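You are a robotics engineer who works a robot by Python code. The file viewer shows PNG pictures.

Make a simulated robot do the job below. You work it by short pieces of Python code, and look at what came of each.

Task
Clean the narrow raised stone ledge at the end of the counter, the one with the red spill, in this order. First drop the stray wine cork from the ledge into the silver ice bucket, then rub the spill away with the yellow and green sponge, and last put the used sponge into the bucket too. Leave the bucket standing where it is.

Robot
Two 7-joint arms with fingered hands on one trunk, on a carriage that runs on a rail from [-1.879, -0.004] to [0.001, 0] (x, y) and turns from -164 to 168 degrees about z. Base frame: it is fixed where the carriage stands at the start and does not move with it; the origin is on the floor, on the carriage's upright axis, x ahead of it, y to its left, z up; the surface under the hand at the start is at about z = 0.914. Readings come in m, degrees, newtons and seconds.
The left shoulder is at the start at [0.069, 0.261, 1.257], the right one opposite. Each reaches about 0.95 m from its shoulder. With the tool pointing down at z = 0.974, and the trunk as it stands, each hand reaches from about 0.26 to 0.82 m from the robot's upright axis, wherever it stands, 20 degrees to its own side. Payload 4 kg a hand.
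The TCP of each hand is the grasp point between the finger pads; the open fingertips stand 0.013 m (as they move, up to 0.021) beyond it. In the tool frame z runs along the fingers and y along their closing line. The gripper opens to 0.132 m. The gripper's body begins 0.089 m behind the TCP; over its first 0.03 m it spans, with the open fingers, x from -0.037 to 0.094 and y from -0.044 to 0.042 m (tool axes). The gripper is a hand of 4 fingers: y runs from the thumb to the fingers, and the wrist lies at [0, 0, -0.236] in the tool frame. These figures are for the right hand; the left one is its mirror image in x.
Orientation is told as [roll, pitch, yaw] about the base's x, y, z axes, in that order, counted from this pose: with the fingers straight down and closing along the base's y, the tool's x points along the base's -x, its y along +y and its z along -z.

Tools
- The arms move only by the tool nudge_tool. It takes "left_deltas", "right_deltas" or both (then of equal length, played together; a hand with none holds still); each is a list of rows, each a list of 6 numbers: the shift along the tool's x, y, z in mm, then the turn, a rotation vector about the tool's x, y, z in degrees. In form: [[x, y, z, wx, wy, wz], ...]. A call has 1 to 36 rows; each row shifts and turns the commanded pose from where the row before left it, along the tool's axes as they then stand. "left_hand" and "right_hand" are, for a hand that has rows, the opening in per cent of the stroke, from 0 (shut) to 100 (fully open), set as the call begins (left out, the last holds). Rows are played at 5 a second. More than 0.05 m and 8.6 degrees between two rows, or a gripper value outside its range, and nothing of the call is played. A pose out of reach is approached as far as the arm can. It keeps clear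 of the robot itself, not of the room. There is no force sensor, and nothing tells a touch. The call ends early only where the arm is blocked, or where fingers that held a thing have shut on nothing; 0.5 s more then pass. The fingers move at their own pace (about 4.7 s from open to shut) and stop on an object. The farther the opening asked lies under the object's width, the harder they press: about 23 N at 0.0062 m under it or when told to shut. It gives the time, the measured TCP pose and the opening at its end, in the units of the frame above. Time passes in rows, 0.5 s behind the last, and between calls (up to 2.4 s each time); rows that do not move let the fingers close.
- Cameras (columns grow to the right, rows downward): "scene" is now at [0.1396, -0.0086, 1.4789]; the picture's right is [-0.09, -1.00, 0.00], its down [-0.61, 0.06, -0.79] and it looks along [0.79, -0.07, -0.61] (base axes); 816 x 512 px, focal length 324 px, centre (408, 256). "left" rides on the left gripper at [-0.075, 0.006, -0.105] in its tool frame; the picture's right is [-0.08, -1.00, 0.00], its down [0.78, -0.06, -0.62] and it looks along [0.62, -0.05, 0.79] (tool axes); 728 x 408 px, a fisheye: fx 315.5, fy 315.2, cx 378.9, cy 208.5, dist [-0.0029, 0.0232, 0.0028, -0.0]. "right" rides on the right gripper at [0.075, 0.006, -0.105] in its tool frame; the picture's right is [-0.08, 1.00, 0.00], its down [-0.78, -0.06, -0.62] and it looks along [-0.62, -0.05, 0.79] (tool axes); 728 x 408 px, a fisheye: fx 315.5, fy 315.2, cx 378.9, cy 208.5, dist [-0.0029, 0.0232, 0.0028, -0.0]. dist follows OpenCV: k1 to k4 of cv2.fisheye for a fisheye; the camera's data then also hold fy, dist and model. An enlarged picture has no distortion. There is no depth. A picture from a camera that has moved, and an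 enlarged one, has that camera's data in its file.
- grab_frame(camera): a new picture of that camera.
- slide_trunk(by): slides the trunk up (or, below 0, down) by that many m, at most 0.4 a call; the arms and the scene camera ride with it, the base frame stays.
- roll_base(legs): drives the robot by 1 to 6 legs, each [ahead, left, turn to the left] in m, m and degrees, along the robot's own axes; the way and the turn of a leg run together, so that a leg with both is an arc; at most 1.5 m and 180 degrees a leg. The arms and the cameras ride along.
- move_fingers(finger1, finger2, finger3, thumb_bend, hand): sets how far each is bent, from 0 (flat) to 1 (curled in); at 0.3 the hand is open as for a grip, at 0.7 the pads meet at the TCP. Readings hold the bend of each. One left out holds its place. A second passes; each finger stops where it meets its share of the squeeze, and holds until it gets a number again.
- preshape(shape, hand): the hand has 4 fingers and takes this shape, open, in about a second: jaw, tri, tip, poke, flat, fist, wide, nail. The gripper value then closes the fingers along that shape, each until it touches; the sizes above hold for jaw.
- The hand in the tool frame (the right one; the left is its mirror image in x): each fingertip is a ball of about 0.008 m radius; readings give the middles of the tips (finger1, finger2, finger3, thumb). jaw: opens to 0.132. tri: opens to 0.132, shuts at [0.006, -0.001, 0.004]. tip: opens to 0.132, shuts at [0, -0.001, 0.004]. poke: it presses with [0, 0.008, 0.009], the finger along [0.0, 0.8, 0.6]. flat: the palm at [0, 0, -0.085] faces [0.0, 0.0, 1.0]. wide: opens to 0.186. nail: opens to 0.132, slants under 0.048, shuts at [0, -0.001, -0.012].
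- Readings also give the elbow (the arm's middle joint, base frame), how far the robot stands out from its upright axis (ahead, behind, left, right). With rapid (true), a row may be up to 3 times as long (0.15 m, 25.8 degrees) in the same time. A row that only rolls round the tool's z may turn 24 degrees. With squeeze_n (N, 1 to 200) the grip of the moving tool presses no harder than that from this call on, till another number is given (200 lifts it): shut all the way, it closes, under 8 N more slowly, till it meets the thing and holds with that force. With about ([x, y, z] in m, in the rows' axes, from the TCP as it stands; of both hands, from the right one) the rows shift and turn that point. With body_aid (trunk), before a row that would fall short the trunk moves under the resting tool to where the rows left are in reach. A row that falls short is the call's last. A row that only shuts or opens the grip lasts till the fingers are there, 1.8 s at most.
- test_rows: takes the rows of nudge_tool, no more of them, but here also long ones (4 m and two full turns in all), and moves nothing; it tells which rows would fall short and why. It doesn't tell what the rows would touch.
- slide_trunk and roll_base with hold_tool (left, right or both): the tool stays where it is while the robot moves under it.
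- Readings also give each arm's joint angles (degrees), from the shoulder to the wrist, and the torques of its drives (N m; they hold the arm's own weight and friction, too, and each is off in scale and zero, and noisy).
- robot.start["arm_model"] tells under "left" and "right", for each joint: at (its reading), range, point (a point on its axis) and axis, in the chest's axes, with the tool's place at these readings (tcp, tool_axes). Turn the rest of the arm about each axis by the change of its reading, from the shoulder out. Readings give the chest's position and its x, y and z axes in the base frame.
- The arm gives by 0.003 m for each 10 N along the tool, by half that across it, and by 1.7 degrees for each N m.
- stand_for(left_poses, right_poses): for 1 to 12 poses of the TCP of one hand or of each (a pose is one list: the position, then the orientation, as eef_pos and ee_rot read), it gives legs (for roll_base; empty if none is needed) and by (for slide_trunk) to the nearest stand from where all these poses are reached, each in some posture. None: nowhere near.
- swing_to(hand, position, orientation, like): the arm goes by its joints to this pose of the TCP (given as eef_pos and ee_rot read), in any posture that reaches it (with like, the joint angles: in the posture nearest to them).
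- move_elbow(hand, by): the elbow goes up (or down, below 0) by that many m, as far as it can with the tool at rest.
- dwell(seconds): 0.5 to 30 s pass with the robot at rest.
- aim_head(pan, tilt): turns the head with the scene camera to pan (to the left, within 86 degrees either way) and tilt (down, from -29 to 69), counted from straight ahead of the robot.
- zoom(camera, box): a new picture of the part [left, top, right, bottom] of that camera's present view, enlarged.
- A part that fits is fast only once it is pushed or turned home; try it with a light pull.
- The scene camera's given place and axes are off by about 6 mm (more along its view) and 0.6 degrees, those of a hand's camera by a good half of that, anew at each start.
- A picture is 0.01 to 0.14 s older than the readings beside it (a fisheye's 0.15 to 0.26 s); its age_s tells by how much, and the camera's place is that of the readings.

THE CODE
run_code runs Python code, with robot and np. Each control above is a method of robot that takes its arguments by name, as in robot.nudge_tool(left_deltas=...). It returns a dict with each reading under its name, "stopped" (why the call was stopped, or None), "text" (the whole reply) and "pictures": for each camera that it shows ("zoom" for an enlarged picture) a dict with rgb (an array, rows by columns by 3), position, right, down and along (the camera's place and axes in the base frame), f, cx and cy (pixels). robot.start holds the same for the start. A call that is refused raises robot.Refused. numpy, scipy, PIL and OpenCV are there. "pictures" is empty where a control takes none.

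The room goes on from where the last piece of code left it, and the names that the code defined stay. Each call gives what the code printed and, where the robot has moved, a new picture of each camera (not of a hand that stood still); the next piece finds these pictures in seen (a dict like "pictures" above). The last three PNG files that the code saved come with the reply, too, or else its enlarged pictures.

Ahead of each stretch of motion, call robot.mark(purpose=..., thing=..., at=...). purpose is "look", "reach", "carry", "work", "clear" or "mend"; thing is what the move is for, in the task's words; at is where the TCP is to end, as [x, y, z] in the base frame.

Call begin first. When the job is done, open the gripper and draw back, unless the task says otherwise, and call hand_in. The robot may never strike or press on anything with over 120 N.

Request:
begin()

```text
The code runs in /workdir/runs/start0.
time: 0.0
left_eef_pos: [0.6171, 0.2617, 1.3131]
left_ee_rot: [0.0, 0.0, 0.1]
left_width: 0.1319
left_shape: jaw
left_bend: [0.3, 0.3, 0.3, 0.3]
left_fingertips: [[-0.0223, 0.0739, 0.0056], [0.0003, 0.0738, 0.0053], [0.0224, 0.0745, 0.005], [-0.0002, -0.0764, 0.0038]]
left_joint angles: [116.1, 31.3, -88.2, 55.8, -79.3, 115.0, -62.6]
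left_joint torques: [19.51, -2.32, 7.75, -1.27, 0.78, 0.01, 0.13]
left_elbow: [0.3682, 0.4285, 1.4064]
right_eef_pos: [0.6236, -0.1777, 1.3259]
right_ee_rot: [0.0, 0.0, -0.1]
right_width: 0.1319
right_shape: jaw
right_bend: [0.3, 0.3, 0.3, 0.3]
right_fingertips: [[0.0228, 0.0742, 0.0051], [-0.0007, 0.0738, 0.0044], [-0.0233, 0.0744, 0.0051], [-0.0002, -0.0757, 0.0032]]
right_joint angles: [118.7, 20.9, -93.0, 50.0, -73.4, 112.6, 121.7]
right_joint torques: [23.02, -1.5, 8.07, -2.51, 0.87, 0.04, -0.04]
right_elbow: [0.383, -0.3643, 1.4259]
trunk travel left (down, up): [-0.734, 0.206]
robot x, y, heading: [0.0004, -0.0012, -0.3]
stands out: [0.719, 2.088, 0.495, 0.435]
chest position: [-0.0021, -0.001, 1.2563]
chest axes: [[1.0, 0.0, 0.0], [0.0, 1.0, 0.0], [0.0, 0.0, 1.0]]
head pan, tilt: [-5.4, 37.5]
at 0 s; pictures: scene, right, left
```

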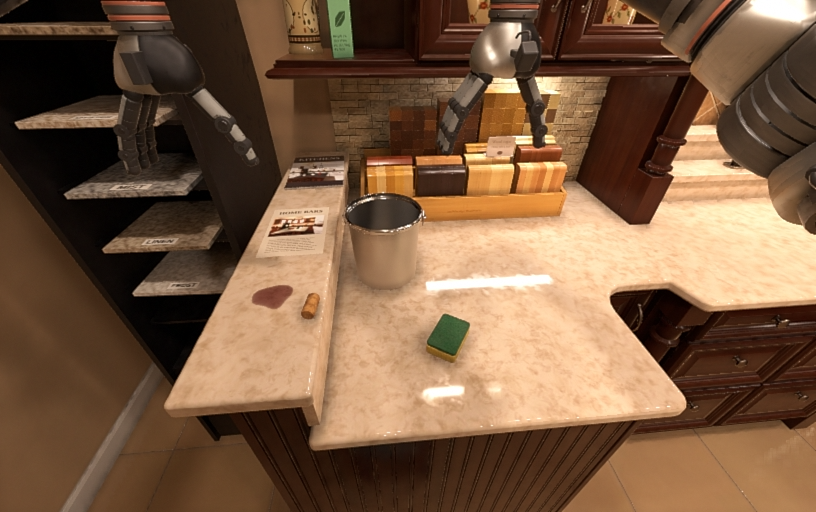

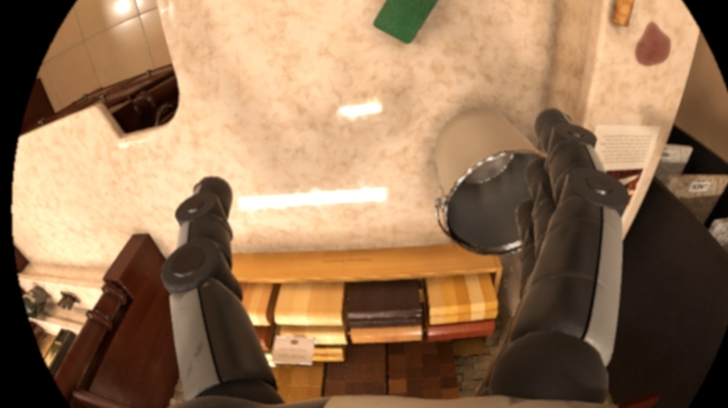

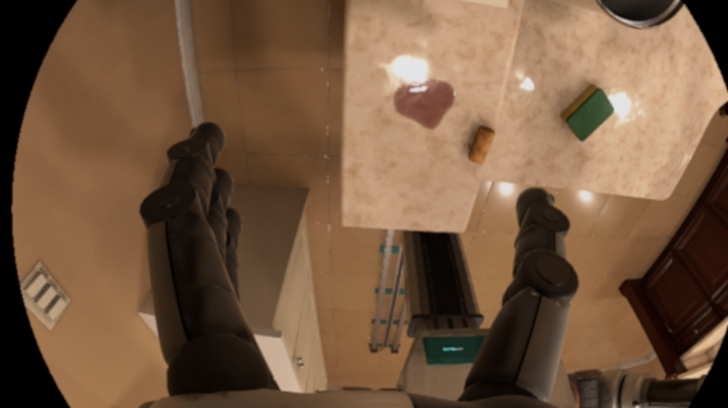

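```python
import numpy as np, cv2
from PIL import Image
S=robot.start
print(S.keys())
for k,p in S['pictures'].items():
    print(k,{a:(b if a!='rgb' else b.shape) for a,b in p.items()})
print(S['arm_model'])
z1=robot.zoom(camera='scene',box=[230,250,366,336])
z2=robot.zoom(camera='scene',box=[300,180,490,300])
z3=robot.zoom(camera='scene',box=[380,295,516,381])
```

```text
dict_keys(['stopped', 'text', 'time', 'left_eef_pos', 'left_ee_rot', 'left_width', 'left_shape', 'left_bend', 'left_fingertips', 'left_joint angles', 'left_joint torques', 'left_elbow', 'right_eef_pos', 'right_ee_rot', 'right_width', 'right_shape', 'right_bend', 'right_fingertips', 'right_joint angles', 'right_joint torques', 'right_elbow', 'trunk travel left (down, up)', 'robot x, y, heading', 'stands out', 'chest position', 'chest axes', 'head pan, tilt', 'pictures', 'arm_model'])
scene {'position': array([ 0.1396, -0.0086,  1.4789]), 'right': array([-0.0942, -0.9955,  0.    ]), 'down': array([-0.6061,  0.0574, -0.7933]), 'along': array([ 0.7898, -0.0748, -0.6088]), 'f': 323.9, 'cx': 408.0, 'cy': 256.0, 'age_s': 0.134, 'rgb': (512, 816, 3)}
right {'position': array([ 0.5492, -0.1709,  1.431 ]), 'right': array([ 7.680e-02,  9.971e-01, -7.000e-04]), 'down': array([ 0.7852, -0.0601,  0.6164]), 'along': array([ 0.6145, -0.0477, -0.7874]), 'f': 315.5, 'cx': 378.9, 'cy': 208.5, 'fy': 315.2, 'dist': array([-0.0029,  0.0232,  0.0028, -0.    ]), 'model': 'fisheye', 'age_s': 0.2, 'rgb': (408, 728, 3)}
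left {'position': array([0.6905, 0.2674, 1.417 ]), 'right': array([ 7.900e-02, -9.968e-01,  5.000e-04]), 'down': array([-0.7839, -0.0618,  0.6179]), 'along': array([-0.6159, -0.0492, -0.7862]), 'f': 315.5, 'cx': 378.9, 'cy': 208.5, 'fy': 315.2, 'dist': array([-0.0029,  0.0232,  0.0028, -0.    ]), 'model': 'fisheye', 'age_s': 0.226, 'rgb': (408, 728, 3)}
{'left': {'at': [116.09, 31.3, -88.25, 55.84, -79.29, 115.02, -62.6], 'range': [[-66.0, 170.0], [-23.0, 147.0], [-147.0, 147.0], [2.0, 144.0], [-164.0, 164.0], [-115.0, 115.0], [-172.0, 172.0]], 'point': [[0.07, 0.1879, 0.0], [0.07, 0.261, 0.0], [0.1558, 0.3191, 0.042], [0.3701, 0.4278, 0.148], [0.4672, 0.4124, 0.198], [0.6186, 0.2616, 0.293], [0.6185, 0.2616, 0.238]], 'axis': [[0.0, -1.0, 0.0], [-0.4397, 0.0, 0.8981], [-0.7674, -0.5195, -0.3758], [0.4538, -0.0261, -0.8907], [-0.8057, 0.4151, -0.4226], [0.4584, 0.8887, -0.0011], [0.0007, 0.0008, 1.0]], 'slides': [False, False, False, False, False, False, False], 'tcp': [0.6184, 0.2614, 0.0566], 'tool_axes': [[-1.0, -0.002, 0.0007], [-0.002, 1.0, -0.0008], [-0.0007, -0.0008, -1.0]]}, 'right': {'at': [118.72, 20.92, -93.03, 49.99, -73.42, 112.57, 121.75], 'range': [[-66.0, 170.0], [-23.0, 147.0], [-147.0, 147.0], [2.0, 144.0], [-164.0, 164.0], [-115.0, 115.0], [-172.0, 172.0]], 'point': [[0.07, -0.188, 0.0], [0.07, -0.2611, 0.0], [0.1616, -0.301, 0.0502], [0.3858, -0.3649, 0.1711], [0.4817, -0.341, 0.22], [0.6243, -0.177, 0.3063], [0.6243, -0.1769, 0.2513]], 'axis': [[0.0, -1.0, 0.0], [0.4805, 0.0, -0.877], [0.8192, -0.3571, 0.4488], [-0.4632, 0.0494, 0.8849], [0.7857, 0.4848, 0.3843], [-0.5252, 0.851, 0.0], [0.0004, 0.0003, -1.0]], 'slides': [False, False, False, False, False, False, False], 'tcp': [0.6243, -0.1769, 0.07], 'tool_axes': [[-1.0, 0.0012, -0.0004], [0.0012, 1.0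, 0.0003], [0.0004, 0.0003, -1.0]]}}
at 0 s; pictures: 002_zoom.png, 003_zoom.png, 004_zoom.png
```

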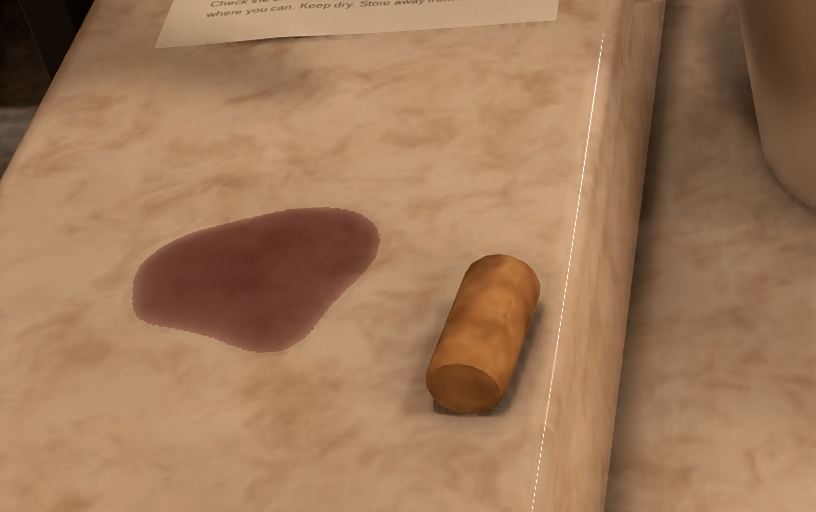

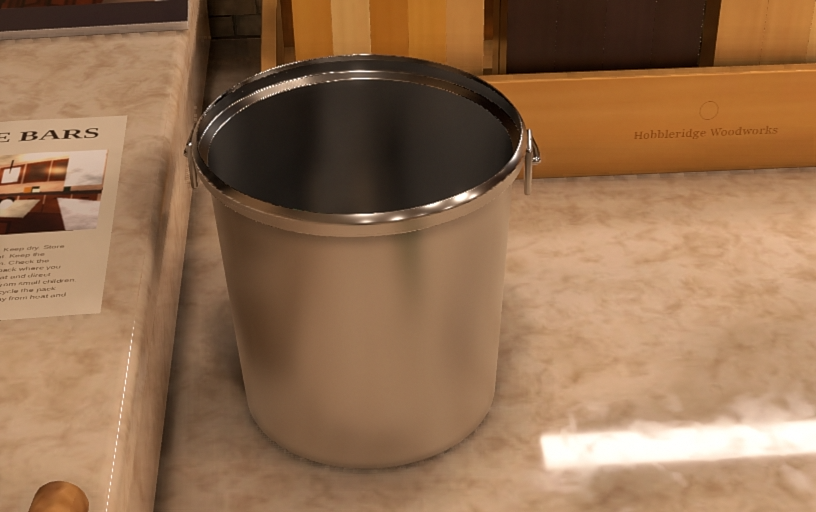

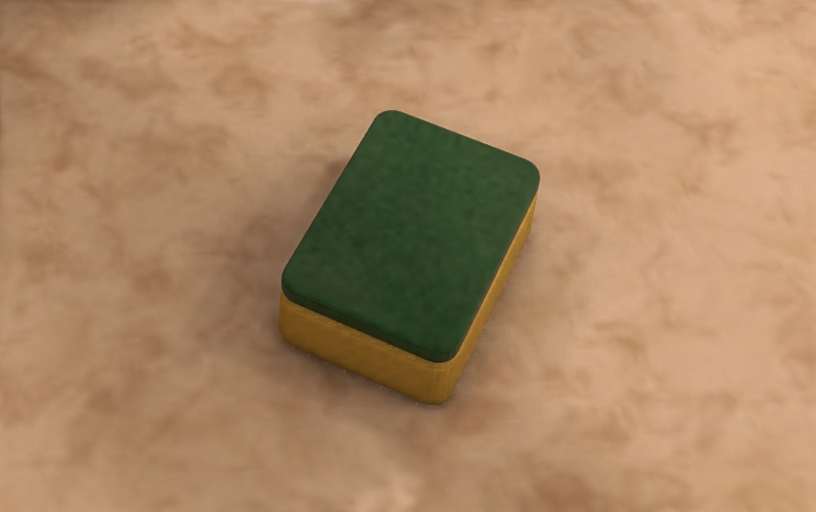

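```python
Z1=z1['pictures']['zoom'];Z2=z2['pictures']['zoom'];Z3=z3['pictures']['zoom']
print({a:b for a,b in Z1.items() if a!='rgb'})
L1=robot.zoom(camera='left',box=[370,60,530,180])['pictures']['zoom']
L2=robot.zoom(camera='left',box=[530,70,650,160])['pictures']['zoom']
R1=robot.zoom(camera='right',box=[580,0,700,90])['pictures']['zoom']
print({a:b for a,b in L1.items() if a!='rgb'},L1['rgb'].shape)
```

```text
{'position': array([ 0.1396, -0.0086,  1.4789]), 'right': array([-0.0942, -0.9955,  0.    ]), 'down': array([-0.6061,  0.0574, -0.7933]), 'along': array([ 0.7898, -0.0748, -0.6088]), 'f': 1928.3, 'cx': 1062.9, 'cy': 35.7, 'age_s': 0.134}
{'position': array([0.6905, 0.2674, 1.417 ]), 'right': array([ 7.900e-02, -9.968e-01,  5.000e-04]), 'down': array([-0.7839, -0.0618,  0.6179]), 'along': array([-0.6159, -0.0492, -0.7862]), 'f': 1225.2, 'cx': 37.1, 'cy': 759.4, 'age_s': 0.226} (728, 728, 3)
at 0 s; pictures: 005_zoom.png, 006_zoom.png, 007_zoom.png
```

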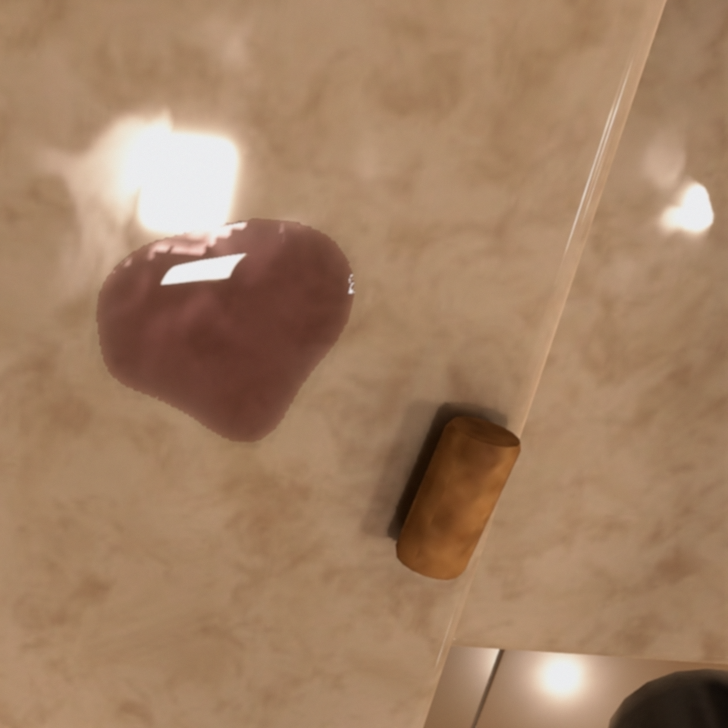

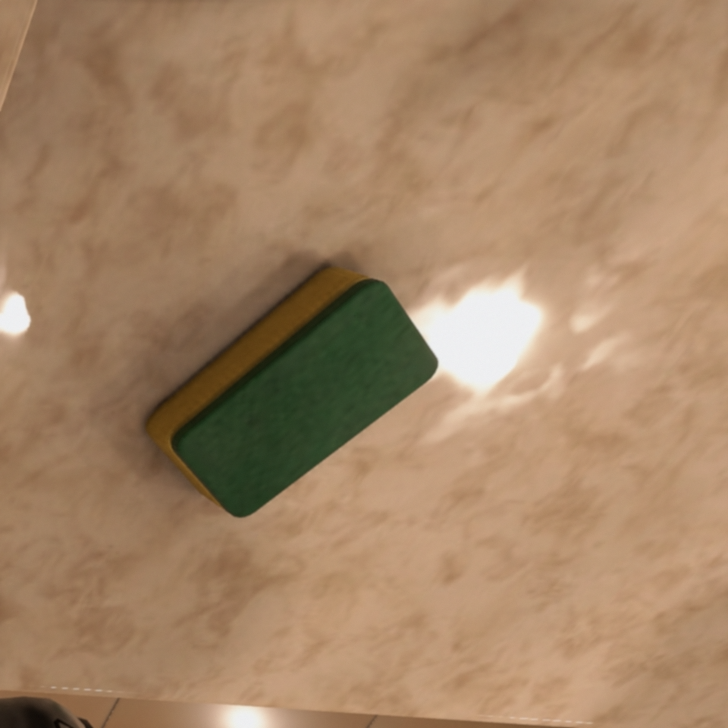

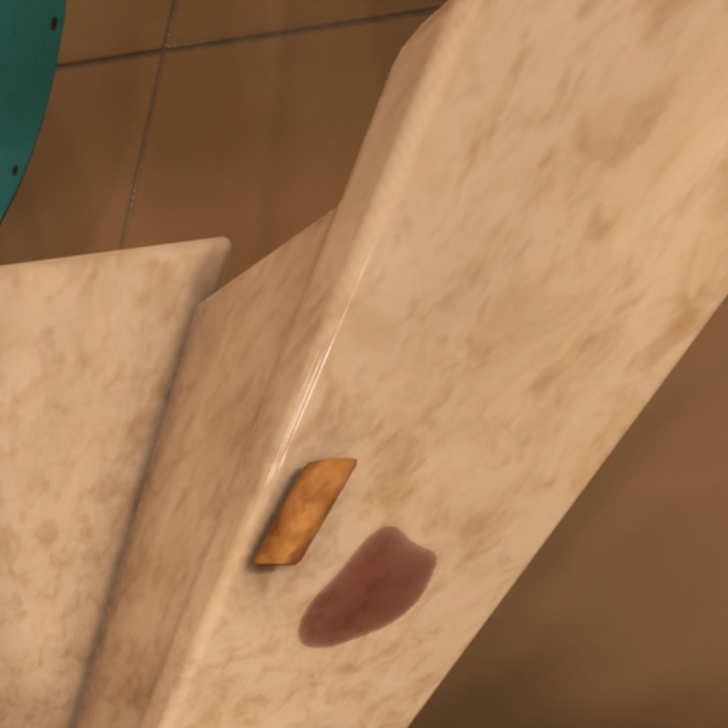

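```python
def ray(p,u,v):
    x=(u-p['cx'])/p['f']; y=(v-p['cy'])/p.get('fy',p['f'])
    if p.get('model')=='fisheye':
        td=np.hypot(x,y); k=p['dist']; t=td
        for _ in range(20):
            t=td/(1+k[0]*t**2+k[1]*t**4+k[2]*t**6+k[3]*t**8)
        d=np.array([x/td*np.sin(t),y/td*np.sin(t),np.cos(t)])
    else: d=np.array([x,y,1.])
    d=d[0]*p['right']+d[1]*p['down']+d[2]*p['along']
    return np.array(p['position']),d/np.linalg.norm(d)
def proj(p,X):
    X=np.atleast_2d(X)-p['position']
    x=X@p['right'];y=X@p['down'];z=X@p['along']
    if p.get('model')=='fisheye':
        r=np.hypot(x,y);t=np.arctan2(r,z);k=p['dist']
        td=t*(1+k[0]*t**2+k[1]*t**4+k[2]*t**6+k[3]*t**8)
        return np.c_[p['cx']+p['f']*td*x/r,p['cy']+p['fy']*td*y/r]
    return np.c_[p['cx']+p['f']*x/z,p['cy']+p['f']*y/z]
def tri(*obs):
    A=np.zeros((3,3));b=np.zeros(3);rs=[]
    for p,u,v in obs:
        o,d=ray(p,u,v);M=np.eye(3)-np.outer(d,d);A+=M;b+=M@o;rs.append((o,M))
    X=np.linalg.solve(A,b)
    return X.round(4),[round(float(np.linalg.norm(M@(X-o))),4) for o,M in rs]
def onz(p,u,v,z):
    o,d=ray(p,u,v);return (o+d*(z-o[2])/d[2]).round(4)
print('cork',tri((Z1,483,333),(L1,459,497),(R1,305,512)))
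print('cork',tri((Z1,483,333),(L1,459,497)))
print('spill c',tri((Z1,257,278),(L1,228,322),(R1,368,588)))
print('spill tip',tri((Z1,270,352),(L1,247,441),(R1,390,527)))
print('sponge corners')
for a,b in [((385,108),(377,277)),((545,168),(441,367)),((448,364),(240,521)),((278,287),(169,442))]:
    print(tri((Z3,*a),(L2,*b)))
print('sponge bottom', onz(Z3,440,405,.914),onz(Z3,280,335,.914),onz(L2,148,430,.914),onz(L2,330,265,.914))
R2=robot.zoom(camera='right',box=[420,100,580,260])['pictures']['zoom']
R3=robot.zoom(camera='right',box=[360,0,450,60])['pictures']['zoom']
L3=robot.zoom(camera='left',box=[590,0,690,50])['pictures']['zoom']
```

```text
cork (array([0.5363, 0.1245, 1.0791]), [0.0053, 0.0033, 0.0028])
cork (array([0.536 , 0.1231, 1.0766]), [0.0039, 0.0039])
spill c (array([0.5782, 0.2003, 1.0665]), [0.0056, 0.0036, 0.0026])
spill tip (array([0.5458, 0.1889, 1.069 ]), [0.0061, 0.004, 0.0034])
sponge corners
(array([ 0.6196, -0.1328,  0.9424]), [0.002, 0.002])
(array([ 0.5859, -0.185 ,  0.9424]), [0.0017, 0.0017])
(array([ 0.5077, -0.1333,  0.9435]), [0.0013, 0.0013])
(array([ 0.5432, -0.0813,  0.9416]), [0.003, 0.003])
sponge bottom [ 0.5134 -0.1353  0.914 ] [ 0.5462 -0.0856  0.914 ] [ 0.5388 -0.0846  0.914 ] [ 0.6177 -0.1298  0.914 ]
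at 0 s; pictures: 008_zoom.png, 009_zoom.png, 010_zoom.png
```

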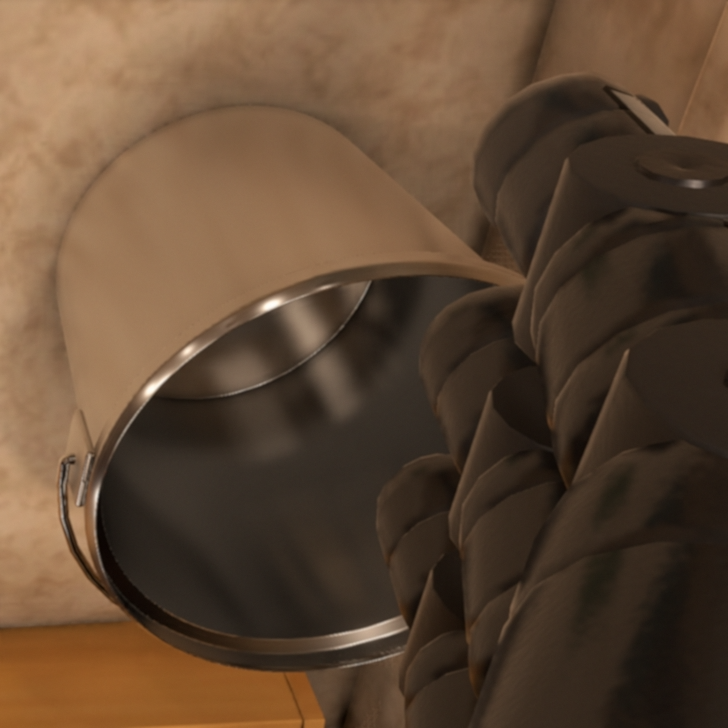

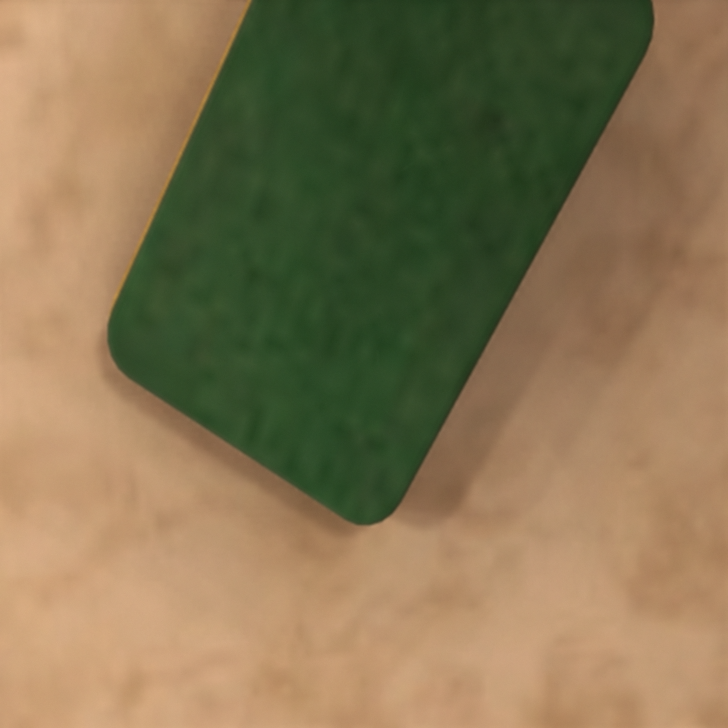

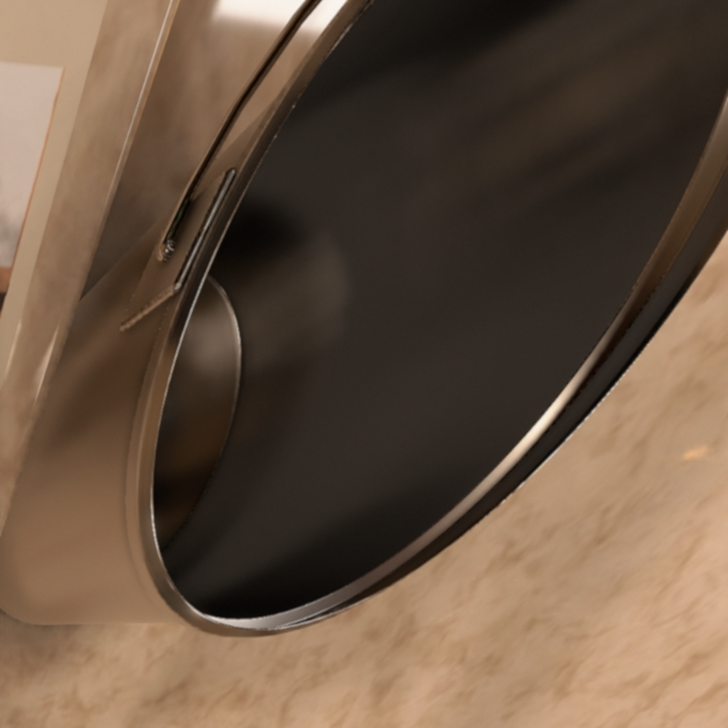

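```python
from scipy.optimize import least_squares
obs=[(Z2,[(192,150),(530,140),(365,54),(360,222),(250,83),(470,76),(230,197),(480,197)]),
     (R2,[(93,510),(150,385),(270,300),(420,267),(130,615),(290,668),(400,650)]),
     (L3,[(146,500),(170,350),(260,160),(240,628),(400,578),(560,445),(700,270)])]
def res(q):
    r=[]
    for p,pts in obs:
        for u,v in pts:
            o,d=ray(p,u,v);X=o+d*(q[2]-o[2])/d[2]
            r.append(np.hypot(X[0]-q[0],X[1]-q[1])-q[3])
    return r
f=least_squares(res,[.8,0,1.1,.09]);print(f.x,np.round(f.fun,4))
print('bucket base',[onz(Z2,u,v,.914) for u,v in [(250,415),(370,467),(494,402)]])
sc=S['pictures']['scene'];lf=S['pictures']['left']
print('ledge scene',[onz(sc,u,v,1.067) for u,v in [(166,405),(312,398),(345,155),(294,155)]])
print('ledge left',[onz(lf,u,v,1.067) for u,v in [(343,225),(465,232),(347,0),(522,0)]])
print('leaflet',[onz(sc,u,v,1.067) for u,v in [(256,258),(323,254),(329,207),(276,208)]])
print('ledge edge L1',[onz(L1,u,v,1.067) for u,v in [(663,0),(520,440),(424,728)]])
print('cork ends L1',onz(L1,488,433,1.078),onz(L1,429,560,1.078),'sides',onz(L1,421,485,1.078),onz(L1,492,512,1.078))
print('cork ends Z1',onz(Z1,504,283,1.078),onz(Z1,464,389,1.078),'sides',onz(Z1,446,323,1.078),onz(Z1,523,343,1.078))
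print('cork ends R1',onz(R1,274,563,1.078),onz(R1,333,461,1.078))
def spill(p,z=1.067):
    im=p['rgb'].astype(float)
    m=((im[...,1]/ (im[...,0]+1)<0.68)&(im[...,2]/(im[...,1]+1)>0.8)).astype(np.uint8)
    cs,_=cv2.findContours(m,cv2.RETR_EXTERNAL,cv2.CHAIN_APPROX_NONE)
    c=max(cs,key=cv2.contourArea)[:,0]
    return np.array([onz(p,u,v,z) for u,v in c[::10]])
for p in (Z1,L1,R1):
    P=spill(p);print(P.min(0),P.max(0))
print('shelf', tri((sc,268,72),(sc,268,73)))
Z4=robot.zoom(camera='scene',box=[230,0,640,256])['pictures']['zoom']
```

```text
[ 0.82385885 -0.01192447  1.0937458   0.09361801] [-0.0032  0.0052 -0.0005  0.0013 -0.0081 -0.0022 -0.0006  0.0058 -0.0057
 -0.0062 -0.005  -0.0023 -0.0008  0.005   0.0082  0.0026  0.0017 -0.002
  0.0033  0.003   0.0013 -0.0009]
bucket base [array([0.7931, 0.0622, 0.914 ]), array([ 0.7396, -0.0098,  0.914 ]), array([ 0.7912, -0.0895,  0.914 ])]
ledge scene [array([0.3855, 0.2856, 1.067 ]), array([0.3773, 0.0971, 1.067 ]), array([1.276 , 0.1064, 1.067 ]), array([1.2929, 0.2851, 1.067 ])]
ledge left [array([0.3812, 0.296 , 1.067 ]), array([0.3807, 0.1094, 1.067 ]), array([0.6862, 0.2998, 1.067 ]), array([0.7145, 0.114 , 1.067 ])]
leaflet [array([0.6969, 0.255 , 1.067 ]), array([0.6977, 0.1183, 1.067 ]), array([0.9018, 0.1257, 1.067 ]), array([0.9093, 0.2617, 1.067 ])]
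ledge edge L1 [array([0.6637, 0.1117, 1.067 ]), array([0.5499, 0.11  , 1.067 ]), array([0.4413, 0.1092, 1.067 ])]
cork ends L1 [0.5557 0.1249 1.078 ] [0.5134 0.1305 1.078 ] sides [0.5381 0.1399 1.078 ] [0.5311 0.116  1.078 ]
cork ends Z1 [0.5568 0.1161 1.078 ] [0.516  0.1216 1.078 ] sides [0.542  0.1305 1.078 ] [0.532  0.1076 1.078 ]
cork ends R1 [0.5594 0.1246 1.078 ] [0.5159 0.1315 1.078 ]
[0.5612 0.1992 1.067 ] [0.5612 0.1992 1.067 ]
[0.5627 0.1996 1.067 ] [0.5884 0.228  1.067 ]
Traceback (most recent call last):
  File "code4", line 30, in <module>
    P=spill(p);print(P.min(0),P.max(0))
  File "code4", line 27, in spill
    c=max(cs,key=cv2.contourArea)[:,0]
      ~~~^^^^^^^^^^^^^^^^^^^^^^^^
ValueError: max() iterable argument is empty
at 0 s; pictures: none, as the robot has not moved
```

```python
SPL=np.array([onz(L1,u,v,1.067) for u,v in [(97,320),(110,272),(160,238),(260,218),(320,232),(354,290),(335,345),(290,410),(247,441),(205,425),(160,400),(110,372)]])
print(SPL, SPL.min(0),SPL.max(0))
SPZ=np.array([onz(Z1,u,v,1.067) for u,v in [(132,295),(150,255),(230,222),(330,207),(372,220),(380,242),(345,290),(305,338),(270,352),(210,334),(145,322)]])
print(SPZ.min(0),SPZ.max(0))
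Z4=robot.zoom(camera='scene',box=[230,0,640,256])['pictures']['zoom']
Z5=robot.zoom(camera='scene',box=[80,0,300,190])['pictures']['zoom']
```

```text
[[0.5756 0.2411 1.067 ]
 [0.589  0.2389 1.067 ]
 [0.599  0.2264 1.067 ]
 [0.6062 0.2002 1.067 ]
 [0.6039 0.1833 1.067 ]
 [0.5895 0.1704 1.067 ]
 [0.5739 0.1722 1.067 ]
 [0.5537 0.1811 1.067 ]
 [0.5431 0.192  1.067 ]
 [0.5471 0.2055 1.067 ]
 [0.5537 0.22   1.067 ]
 [0.5609 0.2357 1.067 ]] [0.5431 0.1704 1.067 ] [0.6062 0.2411 1.067 ]
[0.546 0.16  1.067] [0.6076 0.2295 1.067 ]
at 0 s; pictures: 011_zoom.png, 012_zoom.png
```

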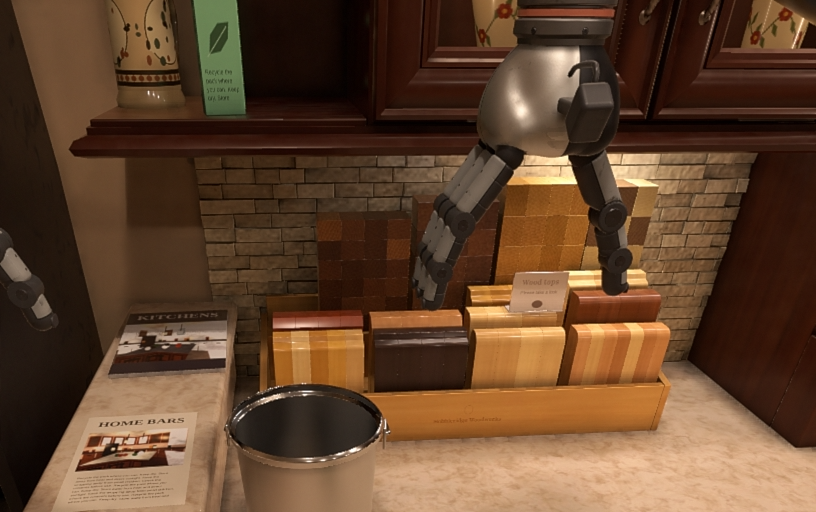

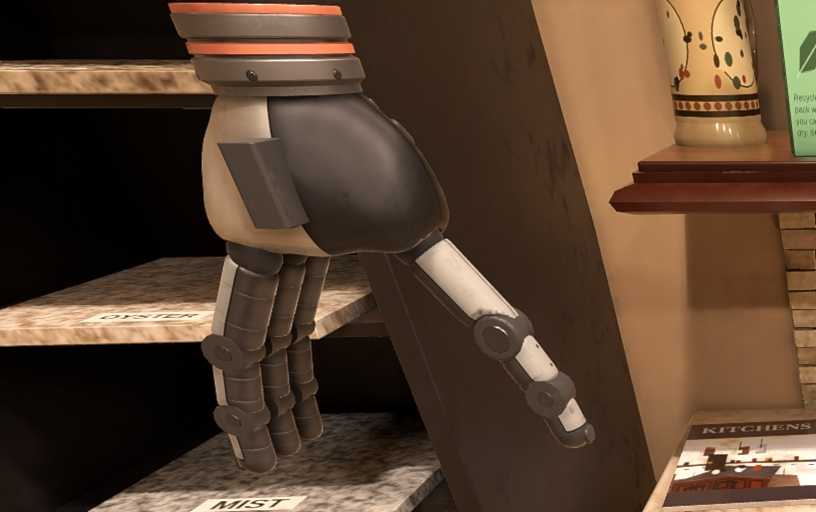

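```python
from scipy.spatial.transform import Rotation as Rot, Slerp
from scipy.interpolate import CubicSpline, PchipInterpolator
R0=np.diag([-1.,1,-1])
def Rm(rpy): return Rot.from_euler('xyz',rpy,degrees=True).as_matrix()@R0
def rpy(R): return Rot.from_matrix(R@R0.T).as_euler('xyz',degrees=True).round(1)
cmd={h:(np.array(S[h+'_eef_pos'],float),Rm(S[h+'_ee_rot'])) for h in('left','right')}
def torows(start,poses):
    p,R=start;rows=[]
    for q,Q in poses:
        rows.append(list(map(float,np.r_[R.T@(q-p)*1000,Rot.from_matrix(R.T@Q).as_rotvec(degrees=True)])));p,R=q,Q
    return rows
def path(start,wps,v=0.03,w=6.,n=None):
    P=[start[0]]+[np.array(a,float) for a,b in wps];Q=[start[1]]+[Rm(b) if np.ndim(b)==1 else b for a,b in wps]
    d=[max(np.linalg.norm(P[i+1]-P[i])/v,np.degrees(Rot.from_matrix(Q[i].T@Q[i+1]).magnitude())/w,1e-3) for i in range(len(wps))]
    s=np.r_[0,np.cumsum(d)]
    if n is None: n=max(2,int(np.ceil(s[-1]*1.3)))
    t=(np.arange(n)+.5)/n; vel=np.minimum(1,np.minimum(t,1-t)/0.23); u=np.cumsum(vel)/vel.sum()*s[-1];u[-1]=s[-1];u=np.minimum(u,s[-1])
    pos=PchipInterpolator(s,np.array(P))(u)
    rv=np.array([Rot.from_matrix(q@Q[0].T).as_rotvec() for q in Q])
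    rr=PchipInterpolator(s,rv)(u)
    return [(a,Rot.from_rotvec(b).as_matrix()@Q[0]) for a,b in zip(pos,rr)]
def show(r,hands=('left','right')):
    print('t',r['time'],'stopped',r['stopped'],'chest',r['chest position'])
    for h in hands:
        print(h,r[h+'_eef_pos'],r[h+'_ee_rot'],'cmd',cmd[h][0].round(4),rpy(cmd[h][1]),'w',r[h+'_width'])
        print('  tips',r[h+'_fingertips'],'bend',r[h+'_bend']);print('  q',r[h+'_joint angles'],'tau',r[h+'_joint torques'],'elbow',r[h+'_elbow'])
def play(plans,**kw):
    a={h+'_deltas':torows(cmd[h],P) for h,P in plans.items()}
    r=robot.nudge_tool(**a,**kw)
    for h,P in plans.items(): cmd[h]=P[-1]
    show(r,tuple(plans));return r
print('rack foot',onz(sc,215,437,0),'wall base',onz(sc,160,370,0),onz(sc,80,510,0), onz(lf,200,120,0),onz(lf,190,5,0))
print('cabinet',onz(lf,308,188,.9),onz(lf,240,186,.9),onz(lf,325,390,0))
for z in(1.35,1.37,1.39):print('shelf lip',onz(sc,268,73,z),onz(sc,420,73,z))
for z in(.6,.8,1.0,1.2):print('rack edge',onz(sc,65,195,z),onz(sc,190,190,z))
pre=(np.array([0.536,0.127,1.125]),Rm([0,0,-8]))
g=(np.array([0.536,0.127,1.087]),Rm([0,0,-8]))
up=(np.array([0.66,0.07,1.17]),Rm([0,-15,-14]))
for pit in(-28,-32,-36):
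    dr=(np.array([0.81,-0.008,1.09]),Rm([0,pit,-20]))
    print(pit,robot.test_rows(left_deltas=torows(cmd['left'],[pre,g,up,dr]))['text'])
```

```text
rack foot [0.8526 0.7652 0.    ] wall base [1.2198 1.1699 0.    ] [0.6321 1.1668 0.    ] [ 0.0968  1.1627 -0.    ] [0.6921 1.1321 0.    ]
cabinet [0.3267 0.3818 0.9   ] [0.3226 0.5314 0.9   ] [-3.5606  0.6537  0.    ]
shelf lip [1.0811 0.2507 1.35  ] [ 1.0456 -0.1243  1.35  ]
shelf lip [0.935  0.2105 1.37  ] [ 0.905  -0.1063  1.37  ]
shelf lip [0.7889 0.1702 1.39  ] [ 0.7644 -0.0884  1.39  ]
rack edge [2.0598 1.8445 0.6   ] [2.0594 1.1383 0.6   ]
rack edge [1.6229 1.4228 0.8   ] [1.6225 0.8773 0.8   ]
rack edge [1.1859 1.0011 1.    ] [1.1857 0.6164 1.    ]
rack edge [0.7489 0.5794 1.2   ] [0.7488 0.3554 1.2   ]
-28 every row is in reach
left fingertips at the last pose, as now bent (base frame): [[0.857, 0.053, 1.097], [0.837, 0.06, 1.086], [0.818, 0.067, 1.075], [0.786, -0.081, 1.087]]
-32 every row is in reach
left fingertips at the last pose, as now bent (base frame): [[0.856, 0.053, 1.098], [0.838, 0.06, 1.086], [0.819, 0.067, 1.074], [0.786, -0.081, 1.087]]
-36 every row is in reach
left fingertips at the last pose, as now bent (base frame): [[0.856, 0.054, 1.1], [0.838, 0.06, 1.086], [0.821, 0.066, 1.073], [0.786, -0.081, 1.087]]
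at 0 s; pictures: scene
```

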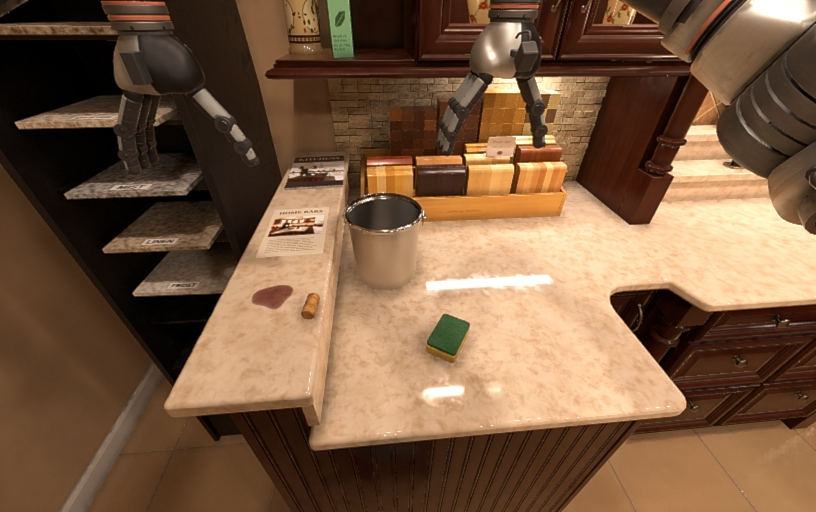

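```python
robot.mark(purpose='reach',thing='wine cork',at=[0.536,0.128,1.087])
r=play({'left':path(cmd['left'],[([0.543,0.139,1.175],[0,0,-7]),([0.536,0.128,1.128],[0,0,-8])],n=13)},left_hand=36)
print(r['text'])
A=robot.zoom(camera='left',box=[290,130,470,310])['pictures']['zoom']
B=robot.zoom(camera='scene',box=[235,245,371,331])['pictures']['zoom']
C=robot.zoom(camera='right',box=[590,0,690,70])['pictures']['zoom']
```

```text
t 3.0 stopped None chest [-0.0022, -0.0011, 1.2563]
left [0.5344, 0.126, 1.1287] [0.2, 0.1, -8.0] cmd [0.536 0.128 1.128] [ 0.  0. -8.] w 0.0476
  tips [[-0.0234, 0.033, 0.0046], [-0.0002, 0.0324, 0.005], [0.0228, 0.0314, 0.0054], [-0.0001, -0.0326, 0.0035]] bend [0.56, 0.56, 0.56, 0.56]
  q [109.2, 30.5, -101.0, 90.0, -73.6, 89.3, -40.3] tau [18.66, 0.37, 9.63, -1.79, 0.9, -0.06, 0.14] elbow [0.3906, 0.4199, 1.3624]
time: 3.0
left_eef_pos: [0.5344, 0.126, 1.1287]
left_ee_rot: [0.2, 0.1, -8.0]
left_width: 0.0476
left_shape: jaw
left_bend: [0.56, 0.56, 0.56, 0.56]
left_fingertips: [[-0.0234, 0.033, 0.0046], [-0.0002, 0.0324, 0.005], [0.0228, 0.0314, 0.0054], [-0.0001, -0.0326, 0.0035]]
left_joint angles: [109.2, 30.5, -101.0, 90.0, -73.6, 89.3, -40.3]
left_joint torques: [18.66, 0.37, 9.63, -1.79, 0.9, -0.06, 0.14]
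left_elbow: [0.3906, 0.4199, 1.3624]
right_eef_pos: [0.6235, -0.1778, 1.326]
right_ee_rot: [0.0, 0.0, -0.1]
right_width: 0.1319
right_shape: jaw
right_bend: [0.3, 0.3, 0.3, 0.3]
right_fingertips: [[0.0228, 0.0742, 0.0051], [-0.0007, 0.0738, 0.0044], [-0.0233, 0.0744, 0.0051], [-0.0002, -0.0757, 0.0032]]
right_joint angles: [118.7, 20.9, -93.0, 50.0, -73.4, 112.6, 121.8]
right_joint torques: [23.0, -1.38, 8.08, -2.17, 0.87, -0.02, -0.05]
right_elbow: [0.383, -0.3643, 1.4259]
left joints allow a turn about the tool's z of: [130.0, -230.0]
trunk travel left (down, up): [-0.734, 0.206]
robot x, y, heading: [0.0004, -0.0012, -0.3]
stands out: [0.712, 2.088, 0.499, 0.435]
chest position: [-0.0022, -0.0011, 1.2563]
chest axes: [[1.0, 0.0, 0.0], [0.0, 1.0, 0.0001], [0.0, -0.0001, 1.0]]
head pan, tilt: [-5.4, 37.5]
at 3 s; pictures: scene, left, 018_zoom.png, 019_zoom.png, 020_zoom.png
```

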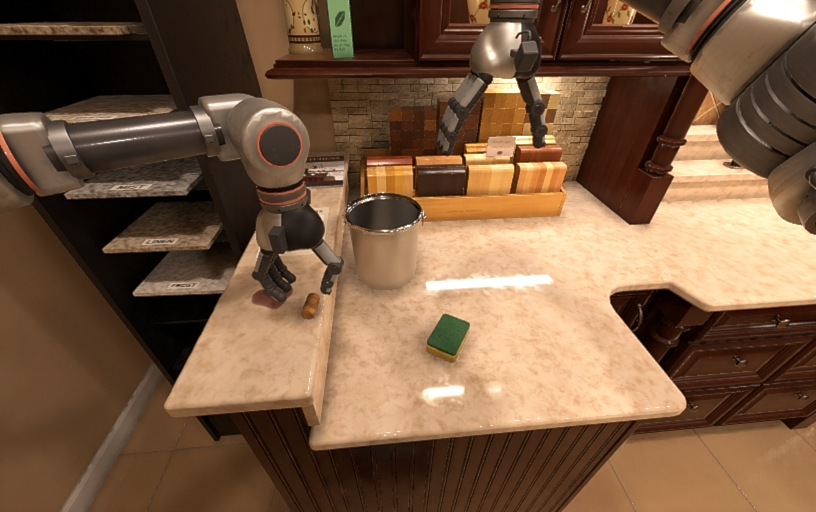

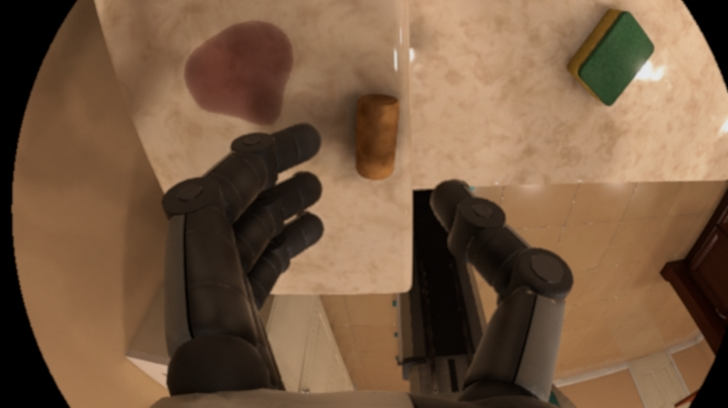

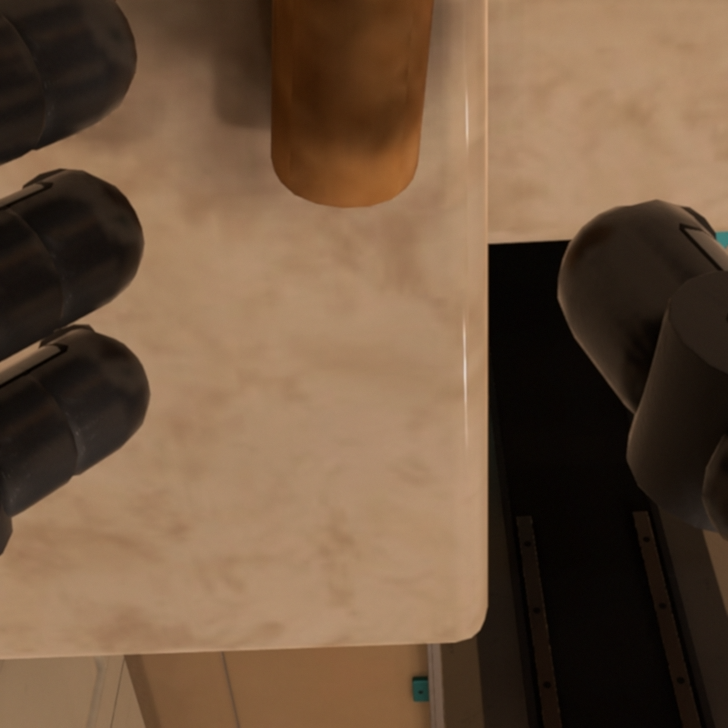

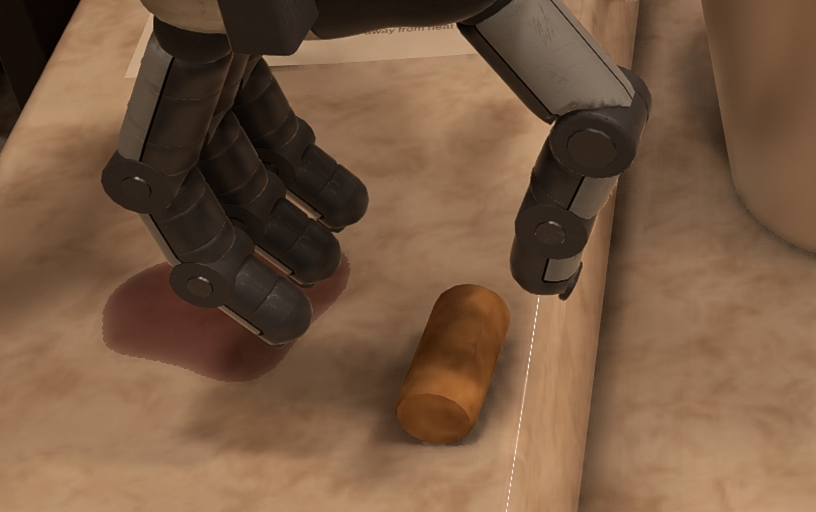

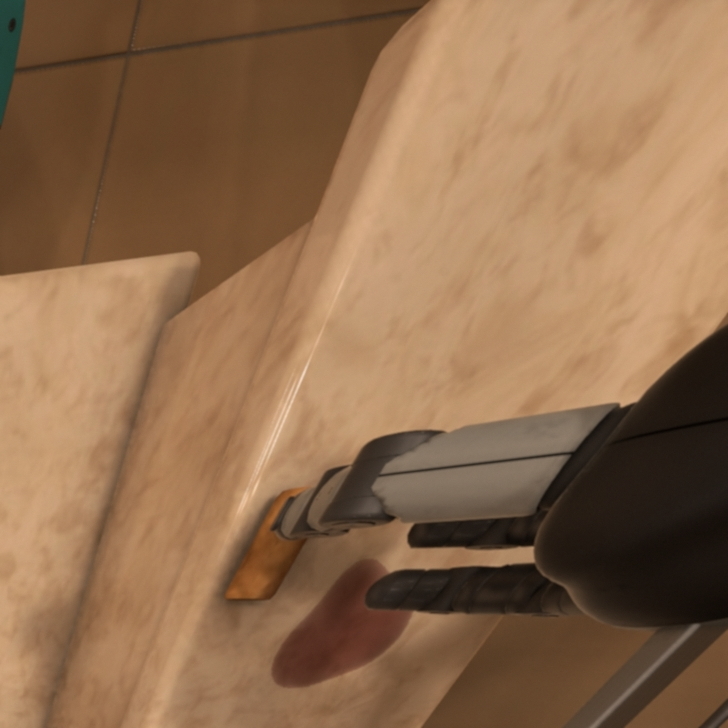

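```python
def tipsw(r,h): return np.array(r[h+'_eef_pos'])+np.array(r[h+'_fingertips'])@Rm(r[h+'_ee_rot']).T
T=tipsw(r,'left');print(T)
print('A',proj(A,T),'B',proj(B,T),'C',proj(C,T))
print(A['position'])
lf2=seen['left']
print('cork',tri((lf2,377,137),(L1,459,497)),tri((lf2,377,137),(Z1,483,333)),tri((lf2,377,137),(R1,305,512)))
print('f2',tri((A,85,240),(B,312,256)),'f1',tri((A,70,58),(B,340,200),(C,385,594)),'f3',tri((A,95,392),(B,282,314),(C,423,534)),'th',tri((A,620,280),(B,540,264)))
print('spill tip',tri((lf2,268,124),(L1,247,441)),tri((lf2,268,124),(Z1,270,352)),tri((lf2,268,124),(R1,390,527)))
print('cork on 1.078',onz(lf2,377,137,1.078),onz(lf2,378,102,1.078),onz(lf2,375,167,1.078))
for a,b,c in [((385,108),(377,277),(626,10)),((545,168),(441,367),(655,48)),((448,364),(240,521),(609,107)),((278,287),(169,442),(576,73))]:
    print(tri((Z3,*a),(L2,*b),(lf2,*c)))
A2=robot.zoom(camera='left',box=[180,10,420,200])['pictures']['zoom']
```

```text
[[0.56215941 0.15543899 1.12417439]
 [0.53910122 0.15807513 1.12381279]
 [0.51618541 0.16028732 1.12344944]
 [0.52995747 0.09371652 1.12508606]]
A [[ 47.05850688  25.55275522]
 [ 71.31510774 223.76668704]
 [ 93.90093337 380.8378865 ]
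 [663.51713438 270.16888594]] B [[303.61102867 190.12779445]
 [276.38748754 248.02281052]
 [248.98724259 309.62967112]
 [514.33672459 252.25722125]] C [[384.25563999 594.87009216]
 [426.84866961 531.51790469]
 [473.93137832 460.12896692]
 [300.51173402 518.73420795]]
[0.6095 0.1218 1.2319]
cork (array([0.5368, 0.1281, 1.0791]), [0.001, 0.001]) (array([0.5379, 0.124 , 1.0769]), [0.0042, 0.0042]) (array([0.537 , 0.1283, 1.0784]), [0.0006, 0.0006])
f2 (array([0.5375, 0.1529, 1.1228]), [0.0042, 0.0042]) f1 (array([0.5603, 0.1503, 1.1253]), [0.0032, 0.0059, 0.0031]) f3 (array([0.5271, 0.1567, 1.1232]), [0.0098, 0.0092, 0.0128]) th (array([0.5273, 0.0925, 1.1213]), [0.0053, 0.0053])
spill tip (array([0.5444, 0.1919, 1.0662]), [0.0015, 0.0015]) (array([0.5472, 0.1871, 1.0672]), [0.0037, 0.0037]) (array([0.5478, 0.1895, 1.0722]), [0.0006, 0.0006])
cork on 1.078 [0.5374 0.1281 1.078 ] [0.5572 0.1263 1.078 ] [0.5187 0.1305 1.078 ]
(array([ 0.6201, -0.1319,  0.9399]), [0.0038, 0.0015, 0.0038])
(array([ 0.5866, -0.1846,  0.9399]), [0.0032, 0.0017, 0.0033])
(array([ 0.5088, -0.133 ,  0.9409]), [0.0023, 0.0023, 0.0031])
(array([ 0.5439, -0.0801,  0.9393]), [0.0047, 0.0022, 0.004])
at 3 s; pictures: 022_zoom.png
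```

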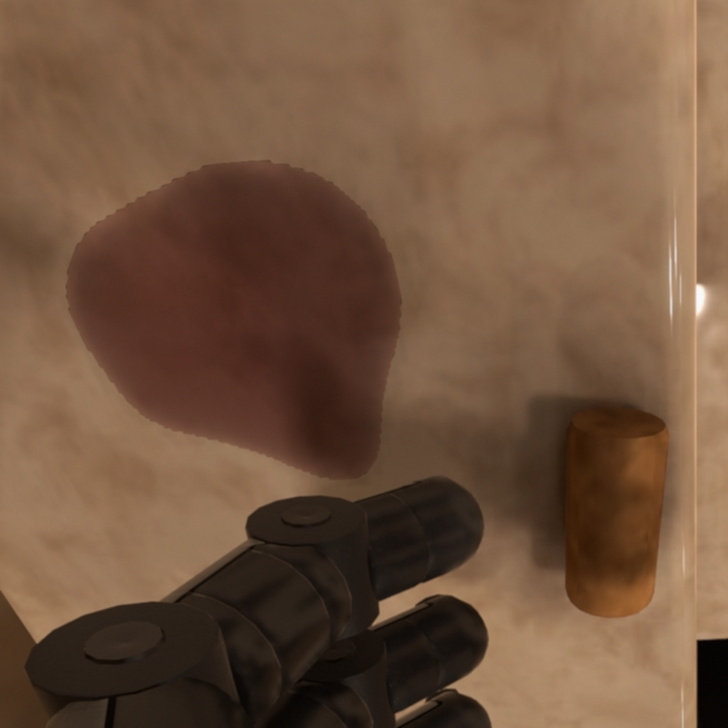

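```python
robot.mark(purpose='reach',thing='wine cork',at=[0.537,0.129,1.083])
r=play({'left':path(cmd['left'],[([0.5375,0.1295,1.083],[0,0,-8])],n=4)},left_hand=30)
r=play({'left':[cmd['left']]*2},left_hand=0,squeeze_n=8)
A=robot.zoom(camera='left',box=[290,100,470,280])['pictures']['zoom']
B=robot.zoom(camera='scene',box=[235,245,371,331])['pictures']['zoom']
```

```text
t 4.3 stopped None chest [-0.0021, -0.001, 1.2563]
left [0.5355, 0.1281, 1.0837] [0.2, 0.1, -8.0] cmd [0.5375 0.1295 1.083 ] [ 0.  0. -8.] w 0.0367
  tips [[-0.0223, 0.0269, 0.0066], [-0.0007, 0.0275, 0.0065], [0.0231, 0.0264, 0.0062], [-0.0003, -0.028, 0.0038]] bend [0.58, 0.58, 0.58, 0.59]
  q [105.3, 31.0, -102.4, 91.4, -77.0, 85.7, -39.6] tau [18.46, 0.03, 9.88, -1.23, 0.81, -0.04, 0.1] elbow [0.3923, 0.4251, 1.3415]
t 6.1 stopped None chest [-0.0021, -0.001, 1.2563]
left [0.5355, 0.1282, 1.0836] [0.2, 0.1, -8.0] cmd [0.5375 0.1295 1.083 ] [ 0.  0. -8.] w 0.0152
  tips [[-0.0224, 0.0159, 0.0046], [-0.0003, 0.0179, 0.0067], [0.0236, 0.0132, 0.0056], [0.0001, -0.0181, 0.0038]] bend [0.65, 0.64, 0.67, 0.65]
  q [105.3, 31.1, -102.4, 91.4, -77.0, 85.6, -39.6] tau [18.98, -0.34, 9.84, -1.5, 0.88, -0.01, 0.13] elbow [0.3923, 0.4251, 1.3415]
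at 6 s; pictures: scene, left, 025_zoom.png, 026_zoom.png
```

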